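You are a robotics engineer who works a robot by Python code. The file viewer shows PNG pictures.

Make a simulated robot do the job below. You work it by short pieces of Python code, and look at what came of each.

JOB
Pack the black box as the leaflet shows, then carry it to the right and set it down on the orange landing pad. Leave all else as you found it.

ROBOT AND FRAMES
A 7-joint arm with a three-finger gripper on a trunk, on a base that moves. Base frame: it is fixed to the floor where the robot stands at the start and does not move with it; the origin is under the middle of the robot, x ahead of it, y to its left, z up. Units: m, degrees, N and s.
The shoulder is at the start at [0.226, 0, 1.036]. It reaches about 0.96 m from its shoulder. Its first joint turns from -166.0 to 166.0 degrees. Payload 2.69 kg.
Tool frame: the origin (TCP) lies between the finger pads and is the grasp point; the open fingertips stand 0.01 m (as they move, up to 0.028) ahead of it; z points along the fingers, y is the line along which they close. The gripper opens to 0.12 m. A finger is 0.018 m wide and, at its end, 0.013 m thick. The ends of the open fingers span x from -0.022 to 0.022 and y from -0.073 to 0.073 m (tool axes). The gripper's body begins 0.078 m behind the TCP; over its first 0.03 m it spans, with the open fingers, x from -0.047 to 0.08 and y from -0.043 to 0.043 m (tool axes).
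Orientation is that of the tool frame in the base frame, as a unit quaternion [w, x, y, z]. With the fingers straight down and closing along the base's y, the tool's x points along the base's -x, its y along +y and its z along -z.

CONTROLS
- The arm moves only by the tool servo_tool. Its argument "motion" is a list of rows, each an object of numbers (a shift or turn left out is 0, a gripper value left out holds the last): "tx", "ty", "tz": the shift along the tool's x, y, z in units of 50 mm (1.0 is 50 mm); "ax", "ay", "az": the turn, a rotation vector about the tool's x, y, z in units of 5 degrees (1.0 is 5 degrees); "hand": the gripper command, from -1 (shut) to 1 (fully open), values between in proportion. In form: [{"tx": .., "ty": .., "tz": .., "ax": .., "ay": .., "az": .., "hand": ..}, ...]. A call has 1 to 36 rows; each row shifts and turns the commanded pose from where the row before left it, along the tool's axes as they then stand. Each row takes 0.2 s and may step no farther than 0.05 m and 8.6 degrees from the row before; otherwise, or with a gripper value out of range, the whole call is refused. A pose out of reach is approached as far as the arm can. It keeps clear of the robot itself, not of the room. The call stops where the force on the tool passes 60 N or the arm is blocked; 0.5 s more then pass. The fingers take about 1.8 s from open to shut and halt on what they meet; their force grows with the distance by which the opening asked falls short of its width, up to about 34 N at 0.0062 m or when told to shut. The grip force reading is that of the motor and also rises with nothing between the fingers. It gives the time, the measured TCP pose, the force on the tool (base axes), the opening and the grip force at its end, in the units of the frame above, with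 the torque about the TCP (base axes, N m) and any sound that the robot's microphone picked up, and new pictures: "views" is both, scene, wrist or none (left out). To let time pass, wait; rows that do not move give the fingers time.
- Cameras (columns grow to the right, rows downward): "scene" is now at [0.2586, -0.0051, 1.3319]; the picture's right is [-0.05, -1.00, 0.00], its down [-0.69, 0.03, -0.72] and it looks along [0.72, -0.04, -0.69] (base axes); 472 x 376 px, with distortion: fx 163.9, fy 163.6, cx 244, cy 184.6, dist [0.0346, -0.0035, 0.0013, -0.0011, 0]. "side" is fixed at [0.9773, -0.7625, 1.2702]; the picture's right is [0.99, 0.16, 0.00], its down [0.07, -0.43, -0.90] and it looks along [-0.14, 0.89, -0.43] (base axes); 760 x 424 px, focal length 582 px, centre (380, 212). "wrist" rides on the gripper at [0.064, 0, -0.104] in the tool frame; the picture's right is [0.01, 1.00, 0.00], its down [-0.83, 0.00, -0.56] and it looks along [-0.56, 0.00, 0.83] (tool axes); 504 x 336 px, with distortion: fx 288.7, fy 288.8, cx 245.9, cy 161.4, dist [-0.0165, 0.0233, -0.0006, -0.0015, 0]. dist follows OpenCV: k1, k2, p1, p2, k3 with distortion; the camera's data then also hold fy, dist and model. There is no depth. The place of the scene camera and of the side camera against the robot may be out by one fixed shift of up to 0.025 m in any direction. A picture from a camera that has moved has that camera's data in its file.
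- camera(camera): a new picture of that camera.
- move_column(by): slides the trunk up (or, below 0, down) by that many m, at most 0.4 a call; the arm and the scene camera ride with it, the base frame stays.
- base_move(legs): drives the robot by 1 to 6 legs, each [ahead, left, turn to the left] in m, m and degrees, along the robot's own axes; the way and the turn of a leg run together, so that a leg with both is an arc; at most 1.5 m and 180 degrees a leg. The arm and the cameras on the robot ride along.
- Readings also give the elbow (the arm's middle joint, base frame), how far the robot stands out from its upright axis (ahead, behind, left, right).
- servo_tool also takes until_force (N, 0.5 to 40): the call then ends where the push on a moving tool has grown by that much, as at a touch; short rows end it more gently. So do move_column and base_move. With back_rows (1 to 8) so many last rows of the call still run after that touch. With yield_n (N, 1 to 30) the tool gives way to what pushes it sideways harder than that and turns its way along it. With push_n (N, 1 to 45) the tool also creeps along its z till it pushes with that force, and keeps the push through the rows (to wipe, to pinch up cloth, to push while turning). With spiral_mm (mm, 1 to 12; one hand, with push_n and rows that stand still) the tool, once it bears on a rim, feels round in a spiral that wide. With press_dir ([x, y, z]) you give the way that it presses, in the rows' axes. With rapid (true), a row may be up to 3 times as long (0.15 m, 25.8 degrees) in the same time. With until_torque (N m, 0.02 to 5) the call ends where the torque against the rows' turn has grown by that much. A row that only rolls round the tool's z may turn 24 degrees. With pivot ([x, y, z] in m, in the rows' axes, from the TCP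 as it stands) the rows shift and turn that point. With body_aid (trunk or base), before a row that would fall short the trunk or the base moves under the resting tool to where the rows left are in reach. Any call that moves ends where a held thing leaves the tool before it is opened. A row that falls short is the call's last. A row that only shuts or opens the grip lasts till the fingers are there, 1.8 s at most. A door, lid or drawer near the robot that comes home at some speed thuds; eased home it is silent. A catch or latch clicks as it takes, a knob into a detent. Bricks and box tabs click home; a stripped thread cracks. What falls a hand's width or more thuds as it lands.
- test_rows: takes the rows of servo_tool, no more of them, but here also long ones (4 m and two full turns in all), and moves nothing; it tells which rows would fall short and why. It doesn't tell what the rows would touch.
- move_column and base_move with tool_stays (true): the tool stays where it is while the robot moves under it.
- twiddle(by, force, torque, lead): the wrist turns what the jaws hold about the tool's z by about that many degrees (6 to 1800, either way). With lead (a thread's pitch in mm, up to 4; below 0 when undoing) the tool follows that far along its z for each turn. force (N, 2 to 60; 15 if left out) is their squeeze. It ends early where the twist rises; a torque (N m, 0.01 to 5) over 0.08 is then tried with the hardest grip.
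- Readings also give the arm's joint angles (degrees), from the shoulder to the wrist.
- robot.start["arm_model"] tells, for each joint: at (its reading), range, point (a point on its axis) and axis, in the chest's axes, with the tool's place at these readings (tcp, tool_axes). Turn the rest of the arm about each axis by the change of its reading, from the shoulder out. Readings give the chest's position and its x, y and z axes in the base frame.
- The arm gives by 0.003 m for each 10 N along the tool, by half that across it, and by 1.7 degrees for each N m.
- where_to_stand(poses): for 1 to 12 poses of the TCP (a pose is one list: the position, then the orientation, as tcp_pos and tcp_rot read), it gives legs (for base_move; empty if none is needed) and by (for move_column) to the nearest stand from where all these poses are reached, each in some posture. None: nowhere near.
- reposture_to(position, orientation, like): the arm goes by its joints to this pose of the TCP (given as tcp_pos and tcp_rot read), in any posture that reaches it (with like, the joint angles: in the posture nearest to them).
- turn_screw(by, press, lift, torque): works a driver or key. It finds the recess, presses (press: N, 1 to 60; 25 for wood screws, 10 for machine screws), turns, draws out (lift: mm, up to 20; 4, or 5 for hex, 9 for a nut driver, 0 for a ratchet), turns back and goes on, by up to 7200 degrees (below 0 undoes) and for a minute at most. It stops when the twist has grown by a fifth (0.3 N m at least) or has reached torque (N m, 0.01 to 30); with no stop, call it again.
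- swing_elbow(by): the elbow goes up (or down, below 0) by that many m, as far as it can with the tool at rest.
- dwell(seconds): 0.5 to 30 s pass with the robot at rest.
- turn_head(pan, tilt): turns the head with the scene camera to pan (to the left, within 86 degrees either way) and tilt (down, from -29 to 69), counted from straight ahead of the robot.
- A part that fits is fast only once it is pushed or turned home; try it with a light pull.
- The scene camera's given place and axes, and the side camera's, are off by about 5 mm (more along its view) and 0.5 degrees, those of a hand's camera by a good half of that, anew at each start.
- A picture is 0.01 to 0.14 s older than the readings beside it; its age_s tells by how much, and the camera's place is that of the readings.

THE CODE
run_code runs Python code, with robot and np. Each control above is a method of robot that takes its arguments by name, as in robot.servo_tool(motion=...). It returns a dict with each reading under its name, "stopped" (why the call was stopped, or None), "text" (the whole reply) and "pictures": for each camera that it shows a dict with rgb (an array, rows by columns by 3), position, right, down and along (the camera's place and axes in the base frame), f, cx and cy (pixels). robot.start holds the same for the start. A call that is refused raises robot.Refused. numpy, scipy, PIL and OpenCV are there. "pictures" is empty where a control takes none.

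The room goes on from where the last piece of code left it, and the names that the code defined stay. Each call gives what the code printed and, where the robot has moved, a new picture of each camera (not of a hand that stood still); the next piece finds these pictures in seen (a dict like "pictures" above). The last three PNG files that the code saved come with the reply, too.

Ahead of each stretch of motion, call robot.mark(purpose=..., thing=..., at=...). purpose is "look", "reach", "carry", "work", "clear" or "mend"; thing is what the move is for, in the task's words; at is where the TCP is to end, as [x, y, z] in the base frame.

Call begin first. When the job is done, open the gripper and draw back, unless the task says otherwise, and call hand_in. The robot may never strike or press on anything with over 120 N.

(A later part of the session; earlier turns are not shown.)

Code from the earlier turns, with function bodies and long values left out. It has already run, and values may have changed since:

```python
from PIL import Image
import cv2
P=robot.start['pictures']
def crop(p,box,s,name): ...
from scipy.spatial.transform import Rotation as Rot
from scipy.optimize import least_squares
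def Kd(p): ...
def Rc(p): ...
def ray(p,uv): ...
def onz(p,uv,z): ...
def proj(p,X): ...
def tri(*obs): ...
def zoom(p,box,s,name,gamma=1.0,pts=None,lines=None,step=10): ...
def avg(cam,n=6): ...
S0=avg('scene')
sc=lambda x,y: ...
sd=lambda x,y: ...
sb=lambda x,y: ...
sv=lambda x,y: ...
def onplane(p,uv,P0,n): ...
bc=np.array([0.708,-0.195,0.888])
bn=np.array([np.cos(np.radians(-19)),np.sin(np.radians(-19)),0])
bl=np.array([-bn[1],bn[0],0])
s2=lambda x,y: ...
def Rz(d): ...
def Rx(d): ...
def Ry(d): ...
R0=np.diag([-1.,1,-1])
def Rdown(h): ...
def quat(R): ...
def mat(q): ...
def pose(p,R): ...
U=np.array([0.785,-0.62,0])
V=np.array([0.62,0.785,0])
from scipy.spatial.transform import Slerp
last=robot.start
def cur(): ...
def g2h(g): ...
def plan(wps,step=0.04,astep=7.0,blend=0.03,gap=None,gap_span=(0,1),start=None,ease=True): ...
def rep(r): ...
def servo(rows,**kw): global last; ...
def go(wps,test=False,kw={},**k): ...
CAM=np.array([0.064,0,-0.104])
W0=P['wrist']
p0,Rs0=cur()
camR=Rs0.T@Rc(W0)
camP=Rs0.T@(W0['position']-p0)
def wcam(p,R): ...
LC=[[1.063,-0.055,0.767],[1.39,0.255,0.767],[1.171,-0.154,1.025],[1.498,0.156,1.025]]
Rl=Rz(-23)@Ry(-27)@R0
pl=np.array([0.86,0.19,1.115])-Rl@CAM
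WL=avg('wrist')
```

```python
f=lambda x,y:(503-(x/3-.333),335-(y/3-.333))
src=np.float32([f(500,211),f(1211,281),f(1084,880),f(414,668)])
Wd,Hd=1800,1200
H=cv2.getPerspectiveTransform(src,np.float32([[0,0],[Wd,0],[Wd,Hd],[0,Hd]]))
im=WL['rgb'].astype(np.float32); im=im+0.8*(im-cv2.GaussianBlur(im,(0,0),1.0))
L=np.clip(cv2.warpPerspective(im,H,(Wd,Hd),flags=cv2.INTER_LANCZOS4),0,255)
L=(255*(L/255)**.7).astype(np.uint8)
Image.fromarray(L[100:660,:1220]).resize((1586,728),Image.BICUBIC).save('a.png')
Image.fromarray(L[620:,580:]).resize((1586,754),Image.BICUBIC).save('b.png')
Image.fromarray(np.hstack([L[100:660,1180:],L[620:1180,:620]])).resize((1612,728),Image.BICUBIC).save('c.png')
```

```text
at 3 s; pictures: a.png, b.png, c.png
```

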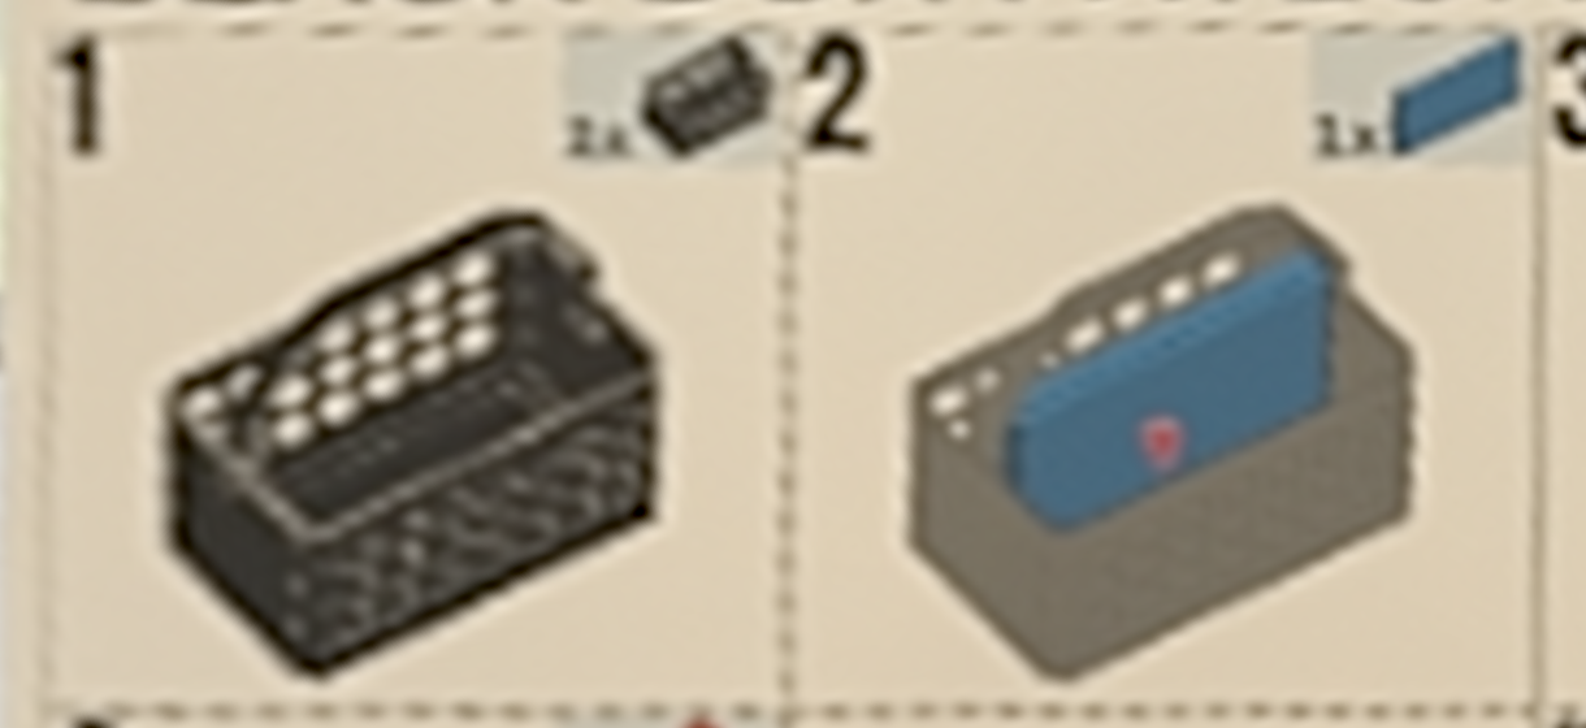

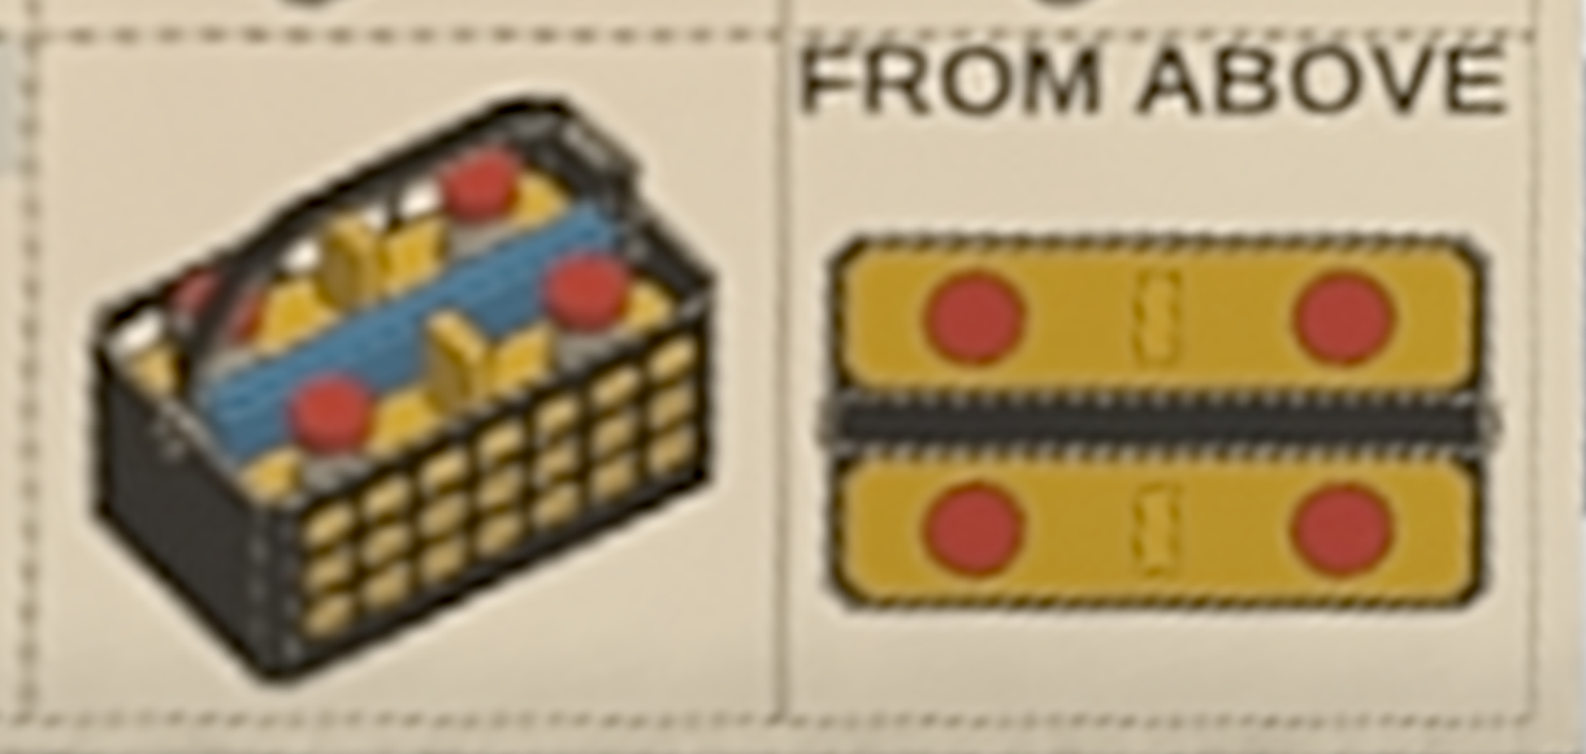

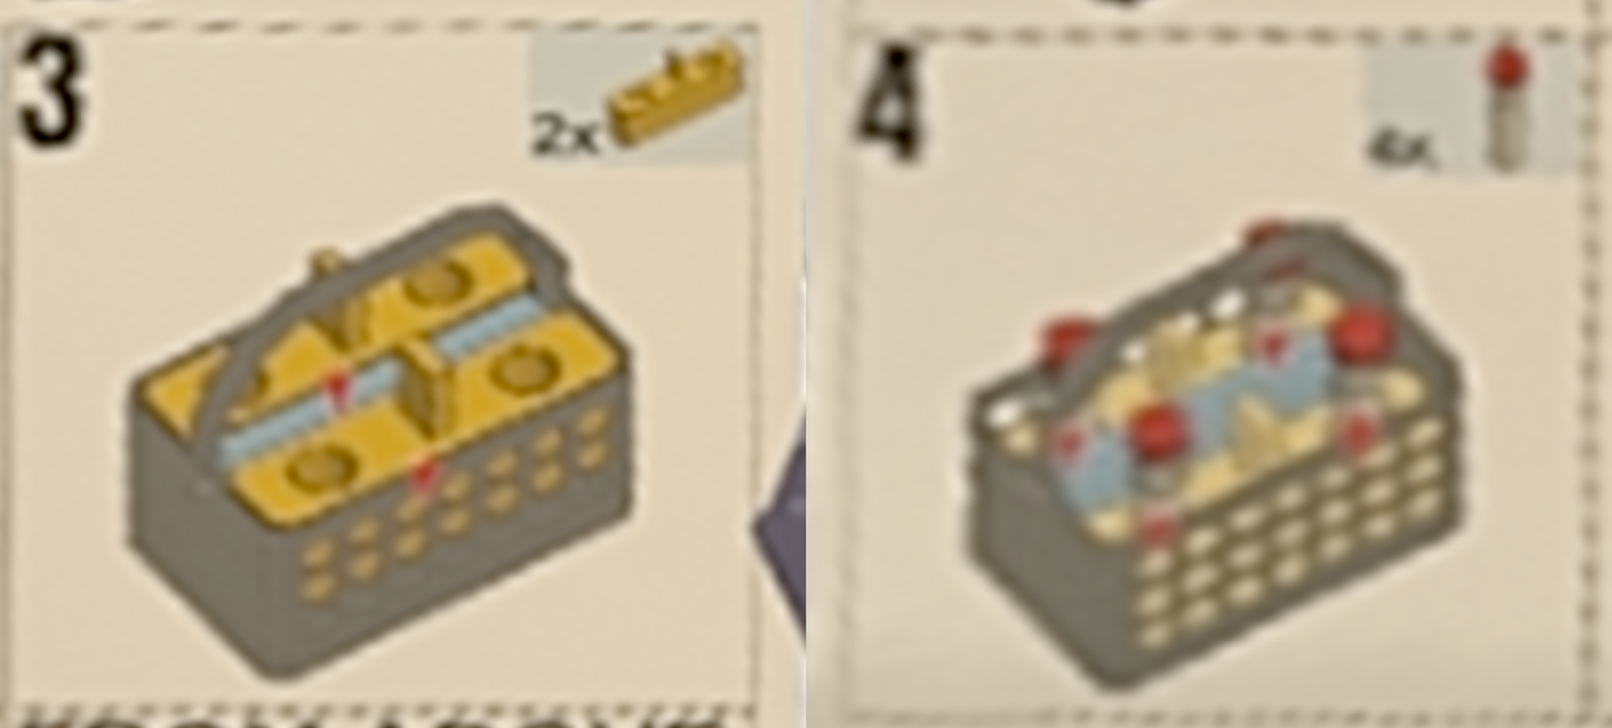

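```python
robot.mark(purpose='look',thing='floor on the way to the table end',at=last['tcp_pos'])
last=robot.turn_head(pan=-75,tilt=58);rep(last)
S1=last['pictures']['scene']
def circ(c,r,z=0,n=40): return [[c[0]+r*np.cos(a),c[1]+r*np.sin(a),z] for a in np.linspace(0,2*np.pi,n)]
zoom(S1,(0,0,472,376),2.6,'a.png',gamma=.7,lines=[circ(0.72*U-0.55*V,.306),circ(0.2*U-0.52*V,.306)],step=40)
```

```text
t 5.1 stop None | p [0.9581 0.1475 1.0501] z [ 0.4172 -0.1754 -0.8917] head -22.8 | F [-0.5, 1.3, 0.1] T [-0.02, 0.01, 0.02] gap 0.1199 gf 0.1 | q [-38.1, 105.8, 78.8, 41.5, -100.3, -83.4, 16.7] elbow [0.5174, 0.1862, 1.1415]
at 5 s; pictures: scene, wrist, side, a.png
```

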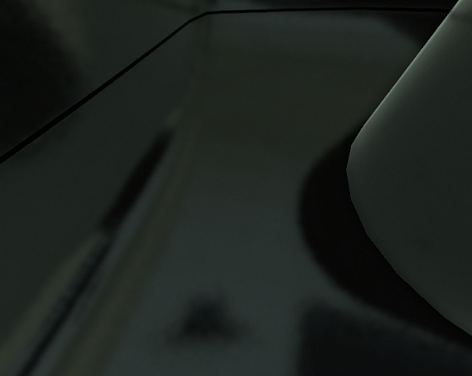

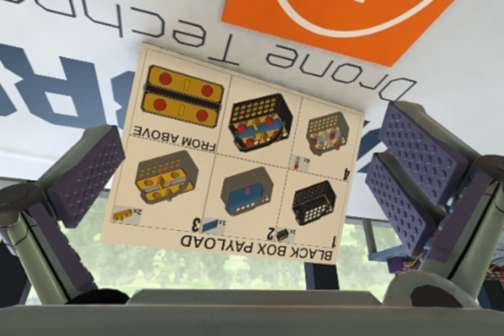

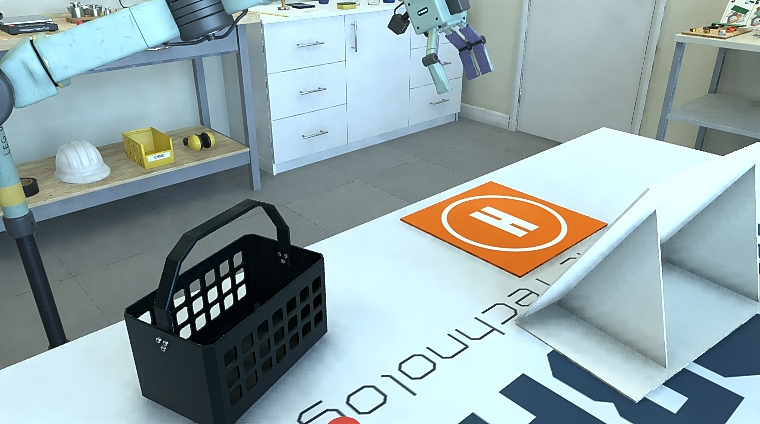

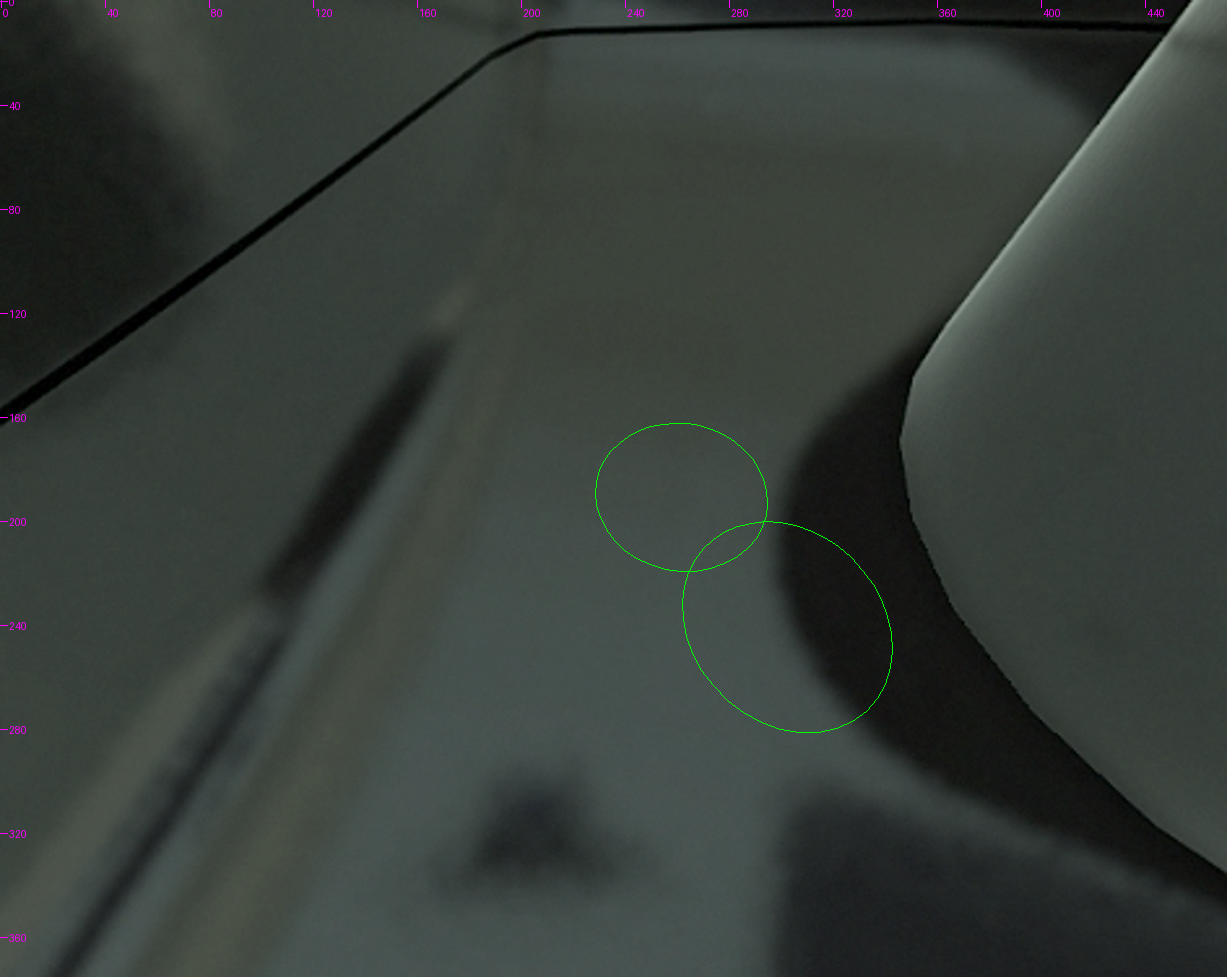

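```python
print({a:b for a,b in S1.items() if a!='rgb'})
last=robot.turn_head(pan=-28,tilt=46);rep(last)
S1=last['pictures']['scene'];print({a:b for a,b in S1.items() if a!='rgb'})
zoom(S1,(0,0,472,376),2.6,'a.png',gamma=.7,lines=[circ(0.72*U-0.55*V,.306),circ(0.2*U-0.52*V,.306)],step=40)
```

```text
{'position': array([ 0.1777, -0.0811,  1.3091]), 'right': array([-0.9658, -0.2592,  0.    ]), 'down': array([-0.2199,  0.8196, -0.5291]), 'along': array([ 0.1371, -0.511 , -0.8486]), 'f': 163.9, 'cx': 244.0, 'cy': 184.6, 'fy': 163.6, 'dist': array([ 0.0346, -0.0035,  0.0013, -0.0011,  0.    ]), 'model': 'radial', 'age_s': 0.021}
t 6.7 stop None | p [0.9581 0.1475 1.0501] z [ 0.4172 -0.1754 -0.8917] head -22.8 | F [1.5, 0.1, -0.3] T [0.04, 0.01, 0.0] gap 0.1199 gf 0.0 | q [-38.1, 105.8, 78.8, 41.5, -100.3, -83.4, 16.7] elbow [0.5174, 0.1862, 1.1415]
{'position': array([ 0.2445, -0.0472,  1.3286]), 'right': array([-0.4705, -0.8824,  0.    ]), 'down': array([-0.6345,  0.3384, -0.6949]), 'along': array([ 0.6132, -0.327 , -0.7191]), 'f': 163.9, 'cx': 244.0, 'cy': 184.6, 'fy': 163.6, 'dist': array([ 0.0346, -0.0035,  0.0013, -0.0011,  0.    ]), 'model': 'radial', 'age_s': 0.041}
at 7 s; pictures: scene, wrist, side, a.png
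```

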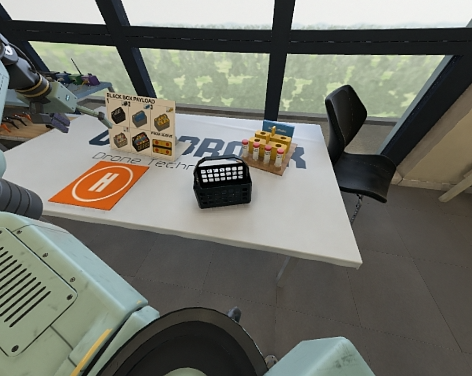

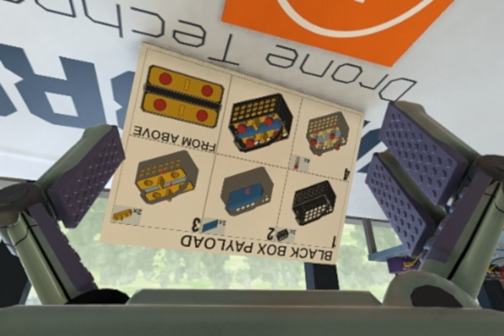

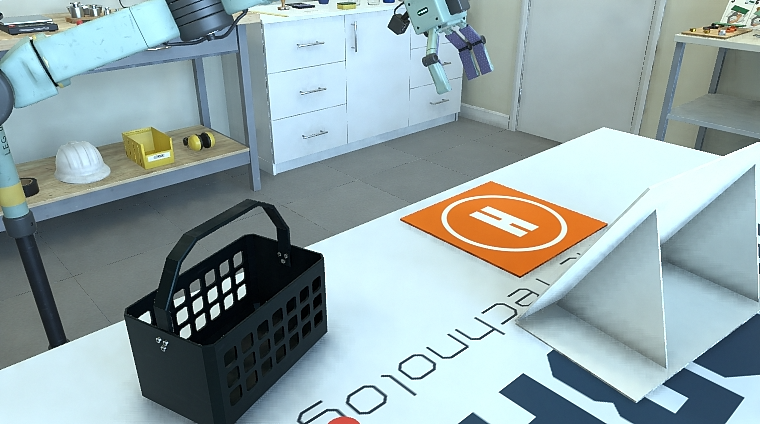

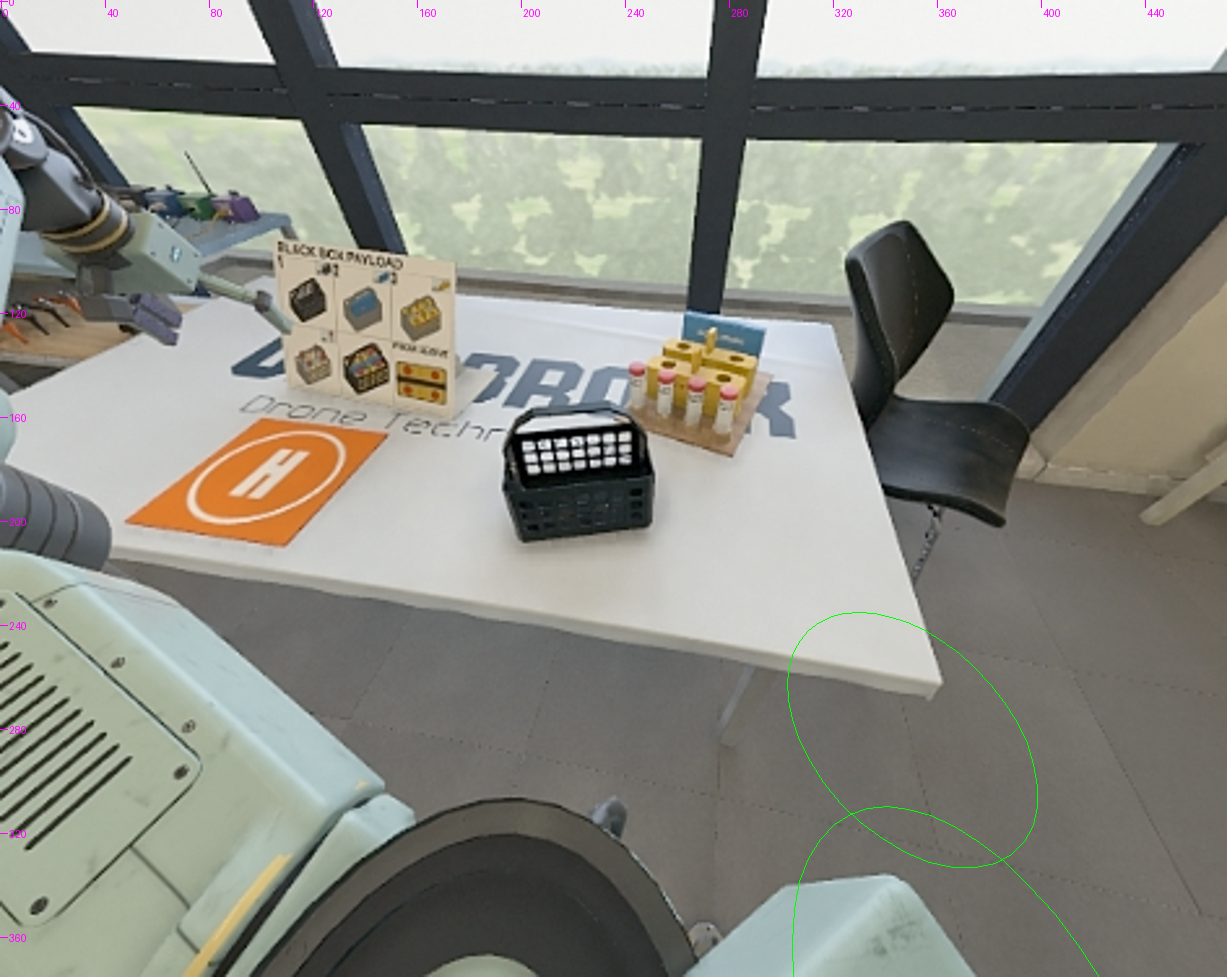

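```python
S1=avg('scene',4)
def legs_to(pts):
    x,y,h=last['robot x, y, heading'];out=[]
    for X,hh in pts:
        d=(Rz(-h)@np.array([X[0]-x,X[1]-y,0]))[:2];th=np.radians(hh-h)
        if abs(th)>1e-3:
            Vm=np.array([[np.sin(th),-(1-np.cos(th))],[1-np.cos(th),np.sin(th)]])/th;d=np.linalg.solve(Vm,d)
        out.append([float(d[0]),float(d[1]),float(hh-h)]);x,y,h=X[0],X[1],hh
    return out
lg=legs_to([(0.19*U-0.51*V,0),(0.69*U-0.555*V,54)]);print(lg)
robot.mark(purpose='reach',thing='gel pack',at=[0.95,-0.644,0.9])
last=robot.base_move(legs=lg);rep(last)
b=last['robot x, y, heading'];print(b,np.array(b)@U,np.array(b)@V)
```

```text
[[-0.16684999999999997, -0.51795, 0.0], [0.17447280451104238, -0.49119043331176554, 54.0]]
t 13.4 stop stopped in leg 1: the robot was blocked (the scanner: something stands in the base's way); the commanded pose is now the measured one | p [ 0.8825 -0.0821  1.0514] z [ 0.4172 -0.1754 -0.8917] head -22.8 | F [0.6, 0.3, 0.3] T [0.01, -0.04, 0.0] gap 0.1199 gf 0.1 | q [-38.1, 105.7, 78.8, 41.4, -100.3, -83.3, 16.7] elbow [0.4458, -0.0446, 1.1416]
    stops so far 1
    stopped in leg 1 the robot was blocked (the scanner: something stands in the base's way); the commanded pose is now the measured one
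[-0.0723, -0.2305, 0.1] 0.0861545 -0.2257685
at 13 s; pictures: scene, wrist, side
```

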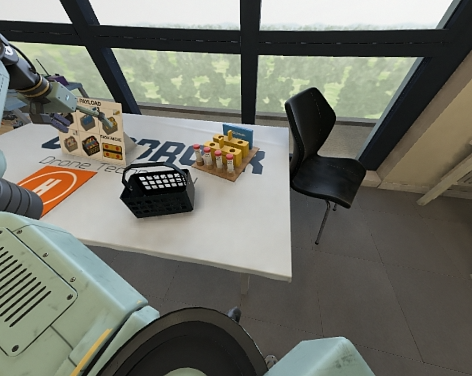

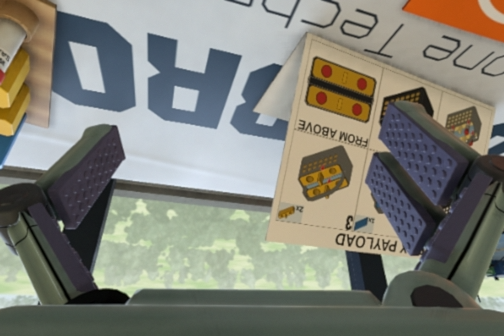

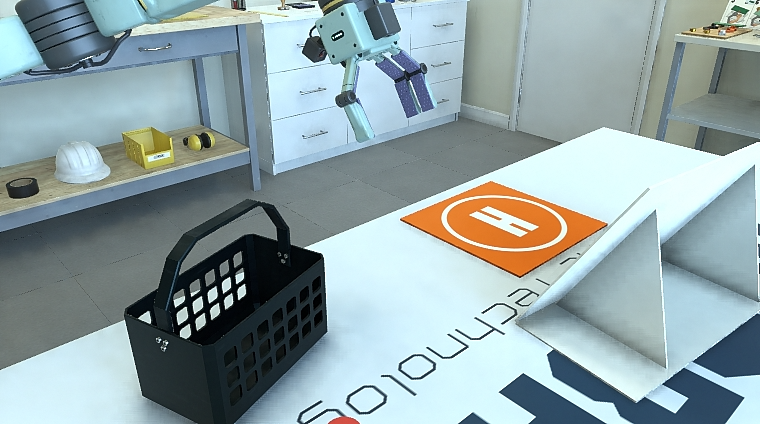

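```python
print(last['text'])
S2=avg('scene',4)
print(onz(S0,(212,304),0.03),onz(S2,(234,309),0.03),onz(S2,(270,356),0.03),onz(S2,(316,243),0.02))
b=last['robot x, y, heading']
G=[[[x,y,0] for x in np.linspace(-.2,1.0,25)] for y in np.arange(-1.4,0.1,.2)]+[[[x,y,0] for y in np.linspace(-1.4,0,25)] for x in np.arange(-.2,1.01,.2)]
zoom(S2,(150,150,472,376),4,'a.png',gamma=.7,lines=[circ(b,.306),circ(0.69*U-0.555*V,.306)]+G,step=40)
def wts(nm,ps):
    r=robot.where_to_stand(poses=ps)
    print(nm,r['text'].replace('\n',' '),end=' ')
    if r.get('legs'):
        x,y,h=last['robot x, y, heading'];X=np.array([x,y,0])+Rz(h)@np.array(r['legs'][0][:2]+[0]);print('->',X,'u %.3f v %.3f'%(X@U,X@V),end='')
    print()
for u in (0.95,1.0,1.05,1.1,1.15):
    for v in (0.6,):
        wts((u,v),[pose(u*U+v*V+[0,0,0.89],Rdown(0))])
for t in (20,30,45):
    wts(t,[pose([0.95,-0.644,0.89],Rz(35.5)@Ry(-t)@R0),pose([0.95,-0.644,0.95],Rz(35.5)@Ry(-t)@R0)])
```

```text
time_s: 13.4
tcp_pos: [0.8825, -0.0821, 1.0514]
tcp_rot: [0.228, 0.192, 0.953, -0.046]
wrist_force: [0.6, 0.3, 0.3]
torque: [0.01, -0.04, 0.0]
finger_gap: 0.1199
grasp_force: 0.1
joint angles: [-38.1, 105.7, 78.8, 41.4, -100.3, -83.3, 16.7]
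elbow: [0.4458, -0.0446, 1.1416]
trunk travel left (down, up): [-0.614, 0.0]
robot x, y, heading: [-0.0723, -0.2305, 0.1]
stands out: [1.009, 0.306, 0.306, 0.306]
chest position: [0.0515, -0.229, 1.0358]
chest axes: [[1.0, 0.0, 0.0], [0.0, 1.0, 0.0], [0.0, 0.0, 1.0]]
head pan, tilt: [-28.1, 46.0]
stops so far: 1
stopped in leg 1: the robot was blocked (the scanner: something stands in the base's way); the commanded pose is now the measured one
[0.5104 0.1882 0.03  ] [ 0.3466 -0.3007  0.03  ] [ 0.0772 -0.3874  0.03  ] [ 0.42   -1.0794  0.02  ]
(0.95, 0.6) legs: [[0.45, 0.3, 0.0]] by: 0.0 -> [0.3772 0.0703 0.    ] u 0.253 v 0.289
(1.0, 0.6) legs: [[0.45, 0.225, 0.0], [0.0, 0.0, -15.0]] by: 0.0 -> [ 0.3773 -0.0047  0.    ] u 0.299 v 0.230
(1.05, 0.6) legs: [[0.525, 0.3, 0.0], [0.0, 0.0, -30.0]] by: 0.0 -> [0.4522 0.0704 0.    ] u 0.311 v 0.336
(1.1, 0.6) legs: [[0.6, 0.375, 0.0], [0.0, 0.0, -30.0]] by: 0.0 -> [0.527  0.1455 0.    ] u 0.323 v 0.441
(1.15, 0.6) legs: [[0.675, 0.45, 0.0], [0.0, 0.0, -30.0]] by: 0.0 -> [0.6019 0.2207 0.    ] u 0.336 v 0.546
20 legs: [[0.225, -0.525, 0.0]] by: 0.0 -> [ 0.1536 -0.7551  0.    ] u 0.589 v -0.498
30 legs: [[0.15, -0.375, 0.0]] by: 0.0 -> [ 0.0784 -0.6052  0.    ] u 0.437 v -0.427
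45 legs: [[0.15, -0.375, 0.0]] by: 0.0 -> [ 0.0784 -0.6052  0.    ] u 0.437 v -0.427
at 13 s; pictures: scene, wrist, side, a.png
```

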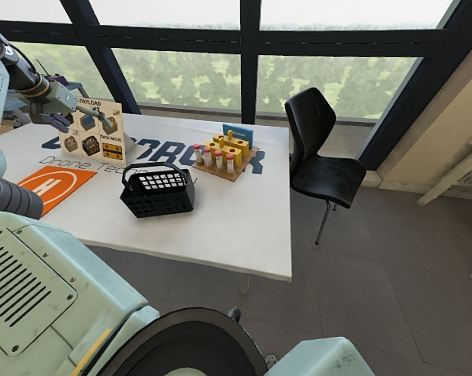

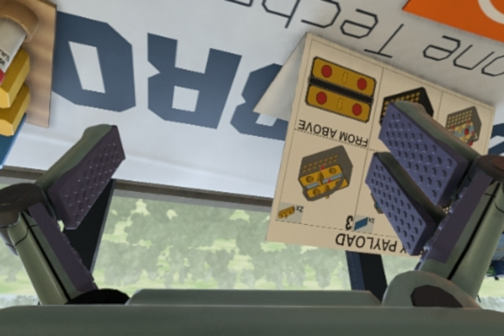

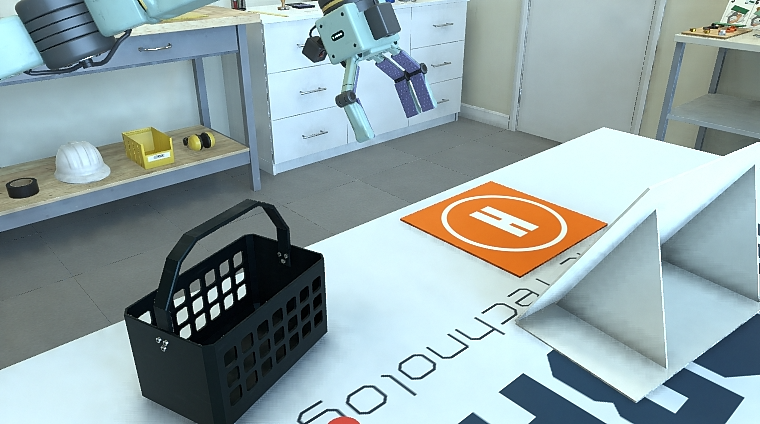

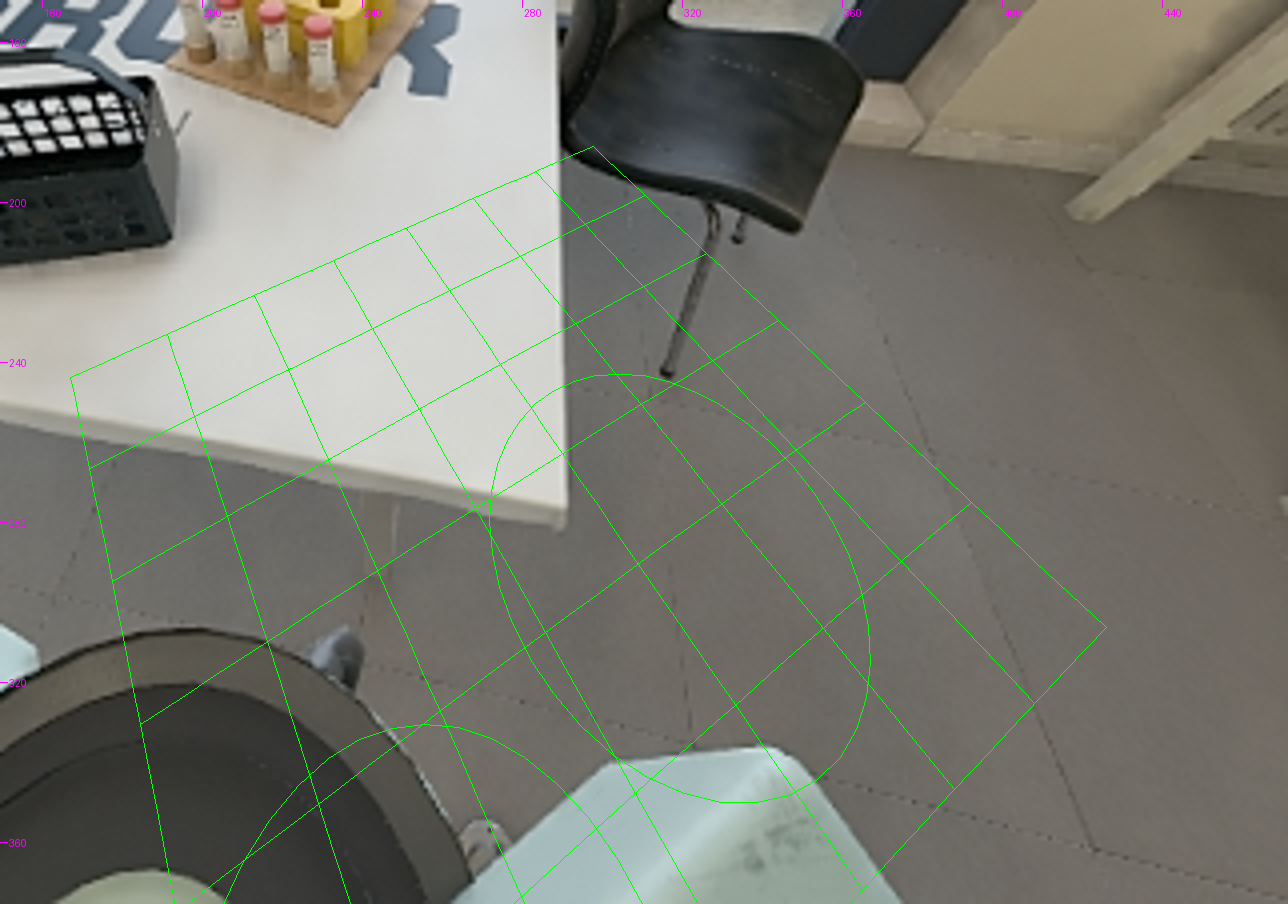

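```python
for u in (1.2,1.3,1.4):
    wts((u,0.6),[pose(u*U+0.6*V+[0,0,0.89],Rdown(0))])
for t in (0,20,30):
    wts(t,[pose([0.95,-0.644,0.89],Rz(35.5)@Ry(-t)@R0),pose([0.95,-0.644,0.93],Rz(35.5)@Ry(-t)@R0),pose(0.66*U+0.7*V+[0,0,0.9],Rdown(0))])
zoom(S2,(185,115,265,190),12,'a.png')
zoom(S2,(110,150,205,225),11,'b.png',gamma=.55)
zoom(S1,(235,110,310,182),12,'c.png')
```

```text
(1.2, 0.6) legs: [[0.675, 0.45, 0.0], [0.0, 0.0, -30.0]] by: 0.0 -> [0.6019 0.2207 0.    ] u 0.336 v 0.546
(1.3, 0.6) legs: None by: None 
(1.4, 0.6) legs: None by: None 
0 legs: [[0.45, 0.225, 0.0], [0.0, 0.0, -30.0]] by: 0.0 -> [ 0.3773 -0.0047  0.    ] u 0.299 v 0.230
20 legs: [[0.45, 0.225, 0.0], [0.0, 0.0, -30.0]] by: 0.0 -> [ 0.3773 -0.0047  0.    ] u 0.299 v 0.230
30 legs: [[0.45, 0.225, 0.0], [0.0, 0.0, -60.0]] by: 0.0 -> [ 0.3773 -0.0047  0.    ] u 0.299 v 0.230
at 13 s; pictures: scene, wrist, side, a.png, b.png, c.png
```

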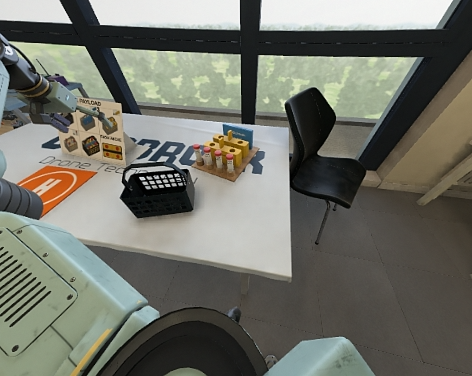

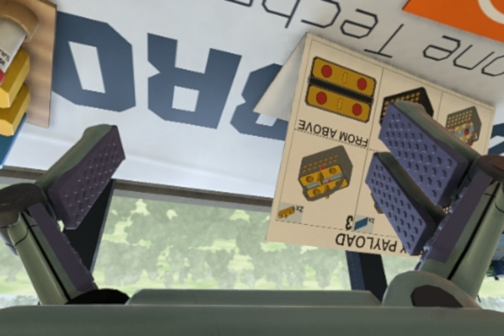

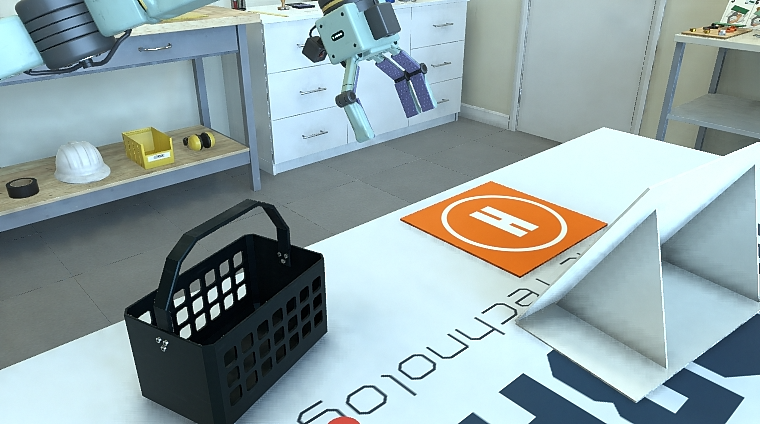

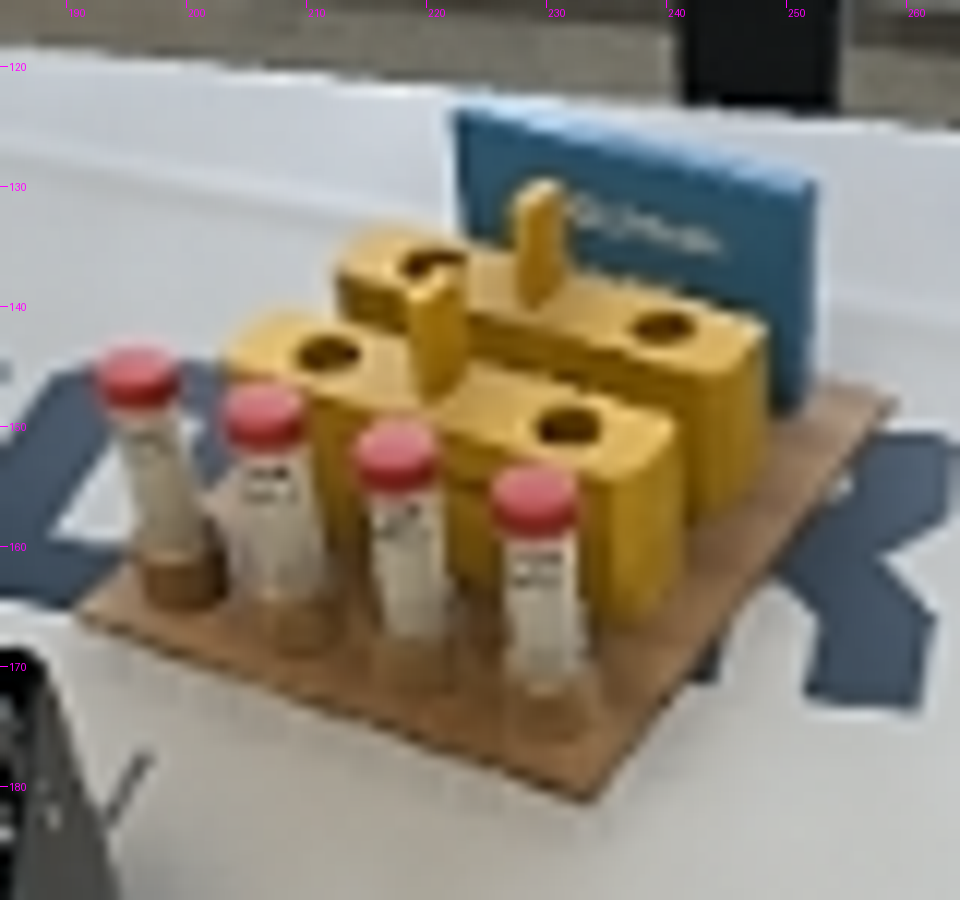

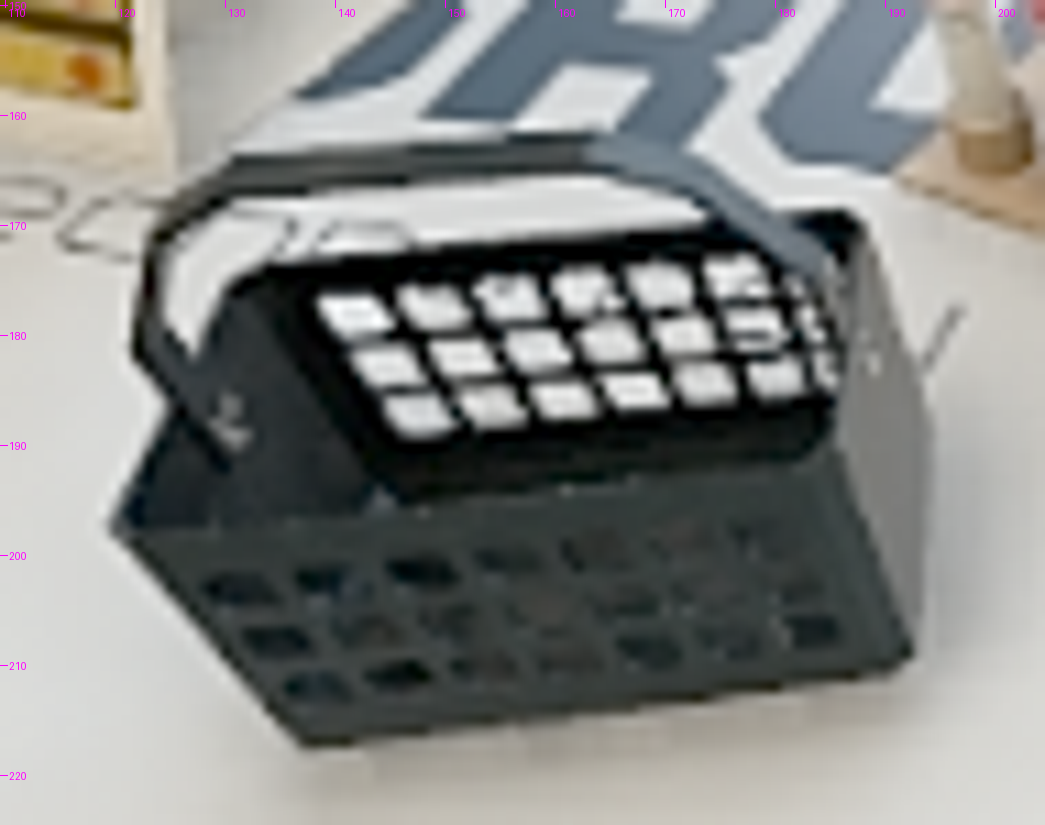

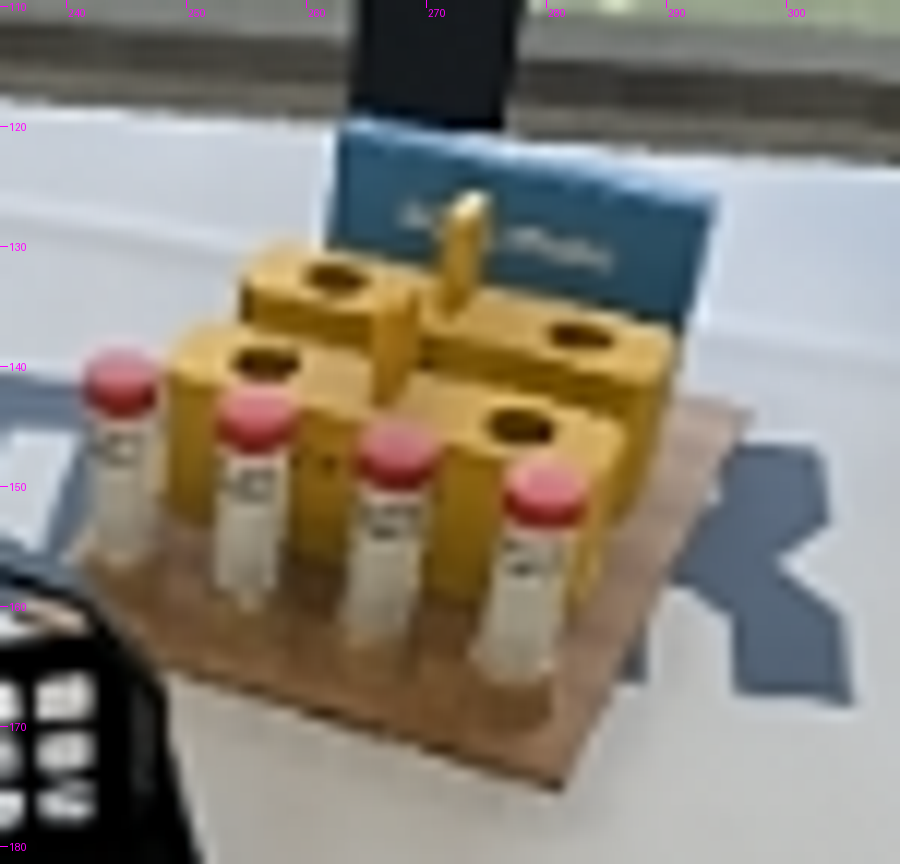

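```python
a2=lambda x,y:(185+x/12-.5,115+y/12-.5); a1=lambda x,y:(235+x/12-.5,110+y/12-.5)
for n,p0_,p1_,p2_ in [('packTL',(480,107),(340,120),(455,108)),('packTR',(920,272),(718,196),(818,184)),('tab far',(612,212),(468,200),(538,188)),('hole fL',(420,260),(336,278),(434,264)),('hole fR',(697,381),(582,336),(663,327)),('hole nL',(320,323),(267,363),(328,354)),('hole nR',(601,459),(522,427),(568,427)),('v1',(170,302),(121,372),(138,366)),('v4',(622,520),(546,485),(535,489)),('tray',(527,835),(560,790),(594,803))]:
    X,e=tri((S0,s2(*p0_)),(S1,a1(*p1_)),(S2,a2(*p2_)));print(n,X,e,'uv %.3f %.3f'%(X@U,X@V))
for S,uv in [(S0,sc(650,765)),(S1,(728/2.6,745/2.6)),(S2,(244,294))]:
    X=onz(S,uv,0);print('leg',X@U,X@V)
AM=robot.start['arm_model'];AP=np.array(AM['point']);AA=np.array(AM['axis']);AA/=np.linalg.norm(AA,axis=1)[:,None];AQ=np.array(AM['at']);AR=np.array(AM['range'])
def fk(q):
    R=np.eye(3);t=np.zeros(3);pts=[]
    for i in range(7):
        pts.append(R@AP[i]+t)
        Ri=Rot.from_rotvec(AA[i]*np.radians(q[i]-AQ[i])).as_matrix()
        t=t+R@(AP[i]-Ri@AP[i]);R=R@Ri
    return R@np.array(AM['tcp'])+t,R@np.array(AM['tool_axes']).T,np.array(pts)
def ik(p,R,stand,ez,q0=None):
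    ch=np.array([stand[0],stand[1],1.036])+Rz(stand[2])@[0.1245,0,0];Rb=Rz(stand[2])
    def f(q):
        a,B,pts=fk(q)
        return np.r_[Rb@a+ch-p,0.3*Rot.from_matrix(R.T@Rb@B).as_rotvec(),0.05*(pts[3,2]+1.036-ez)]
    s=least_squares(f,np.clip(AQ if q0 is None else q0,AR[:,0]+.1,AR[:,1]-.1),bounds=(AR[:,0],AR[:,1]))
    return s.x.round(0),round(float(np.linalg.norm(s.fun[:6])),4),(Rb@fk(s.x)[2][3]+ch).round(2)
X=0.245*U+0.13*V;stA=[X[0],X[1],-53.3]
for hd in (71,-109):
  print(hd,'pack',ik([0.95,-0.644,0.9],Rdown(hd-35.5),stA,1.15))
  for t in (0,20,45):
    Rt=Rot.from_rotvec(bl*np.radians(t)).as_matrix()@Rdown(hd)
    for ez in (1.15,1.28): print(hd,t,ez,Rt[:,2]@bn,ik(bc+[0,0,0.01],Rt,stA,ez))
```

```text
packTL [ 1.0331 -0.5962  0.8944] [0.0013, 0.0026, 0.0023] uv 1.181 0.173
packTR [ 0.8925 -0.7162  0.8891] [0.0008, 0.0012, 0.0004] uv 1.145 -0.009
tab far [ 0.9159 -0.5875  0.9082] [0.0009, 0.0011, 0.0007] uv 1.083 0.107
hole fL [ 0.9665 -0.5537  0.8541] [0.0011, 0.001, 0.0002] uv 1.102 0.165
hole fR [ 0.8631 -0.6209  0.8574] [0.001, 0.0008, 0.0002] uv 1.063 0.048
hole nL [ 0.9142 -0.4825  0.8562] [0.0004, 0.0005, 0.0002] uv 1.017 0.188
hole nR [ 0.8124 -0.5504  0.8584] [0.0009, 0.0014, 0.0006] uv 0.979 0.072
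v1 [ 0.8968 -0.3987  0.8839] [0.0012, 0.0008, 0.0004] uv 0.951 0.243
v4 [ 0.7437 -0.5061  0.8856] [0.0005, 0.0002, 0.0004] uv 0.898 0.064
tray [ 0.6946 -0.5012  0.7632] [0.0004, 0.0009, 0.0006] uv 0.856 0.037
leg 0.5481422918492431 -0.06841139776900187
leg 0.55590139483018 -0.08070495704297206
leg 0.5516793294685889 -0.06808570903666532
71 pack (array([ -36.,  111.,  122.,   46., -127.,  -84.,  -91.]), 0.0, array([ 0.72, -0.36,  1.15]))
71 0 1.15 0.0 (array([-133.,  107.,   77.,  139., -111.,  -85., -131.]), 0.0, array([0.5 , 0.1 , 1.15]))
71 0 1.28 0.0 (array([-137.,  124.,   82.,  139., -119.,  -70., -124.]), 0.0, array([0.48, 0.06, 1.24]))
71 20 1.15 -0.3420201433256687 (array([-120.,  108.,   85.,  127., -120.,  -99., -131.]), 0.0, array([0.57, 0.07, 1.15]))
71 20 1.28 -0.3420201433256687 (array([-121.,  124.,   93.,  127., -128.,  -85., -122.]), 0.0, array([0.55, 0.03, 1.24]))
71 45 1.15 -0.7071067811865476 (array([-106.,  109.,   99.,  112., -132., -111., -128.]), 0.0, array([0.64, 0.02, 1.15]))
71 45 1.28 -0.7071067811865476 (array([-102.,  124.,  111.,  112., -139., -100., -117.]), 0.0, array([ 0.63, -0.02,  1.23]))
-109 pack (array([ -36.,  111.,  122.,   46., -127.,  -84.,   89.]), 0.0, array([ 0.72, -0.36,  1.15]))
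-109 0 1.15 0.0 (array([-133.,  107.,   77.,  139., -111.,  -85.,   49.]), 0.0, array([0.5 , 0.1 , 1.15]))
-109 0 1.28 0.0 (array([-137.,  124.,   82.,  139., -119.,  -70.,   56.]), 0.0, array([0.48, 0.06, 1.24]))
-109 20 1.15 -0.3420201433256687 (array([-120.,  108.,   85.,  127., -120.,  -99.,   49.]), 0.0, array([0.57, 0.07, 1.15]))
-109 20 1.28 -0.3420201433256687 (array([-121.,  124.,   93.,  127., -128.,  -85.,   58.]), 0.0, array([0.55, 0.03, 1.24]))
-109 45 1.15 -0.7071067811865476 (array([-106.,  109.,   99.,  112., -132., -111.,   52.]), 0.0, array([0.64, 0.02, 1.15]))
-109 45 1.28 -0.7071067811865476 (array([-102.,  124.,  111.,  112., -139., -100.,   63.]), 0.0, array([ 0.63, -0.02,  1.23]))
at 13 s; pictures: none, as the robot has not moved
```

```python
Rk=Rz(71)@Ry(14)@R0
pk=bc*[1,1,0]-0.09*bl+0.042*bn+[0,0,1.145]-Rk@CAM;print(pk)
go([(pk,Rk)],test=True)
robot.mark(purpose='look',thing='black box',at=[float(x) for x in pk])
go([(pk,Rk)])
W1=avg('wrist',8);D1=avg('side',3)
zoom(W1,(100,20,400,300),4,'a.png',gamma=.5,step=20)
```

```text
[ 0.7304 -0.2588  1.0286]
16 every row is in reach
t 16.9 stop None | p [ 0.7315 -0.2566  1.0287] z [-0.0817 -0.2241 -0.9711] head 70.9 | F [0.4, 0.2, 0.3] T [-0.03, 0.02, 0.02] gap 0.1199 gf 0.1 | q [-38.2, 110.5, 84.3, 66.9, -120.8, -99.8, -105.3] elbow [0.4382, -0.0496, 1.1645]
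    joints allow a turn about the tool's z of [280.0, -70.0]
    stops so far 1
at 17 s; pictures: scene, wrist, side, a.png
```

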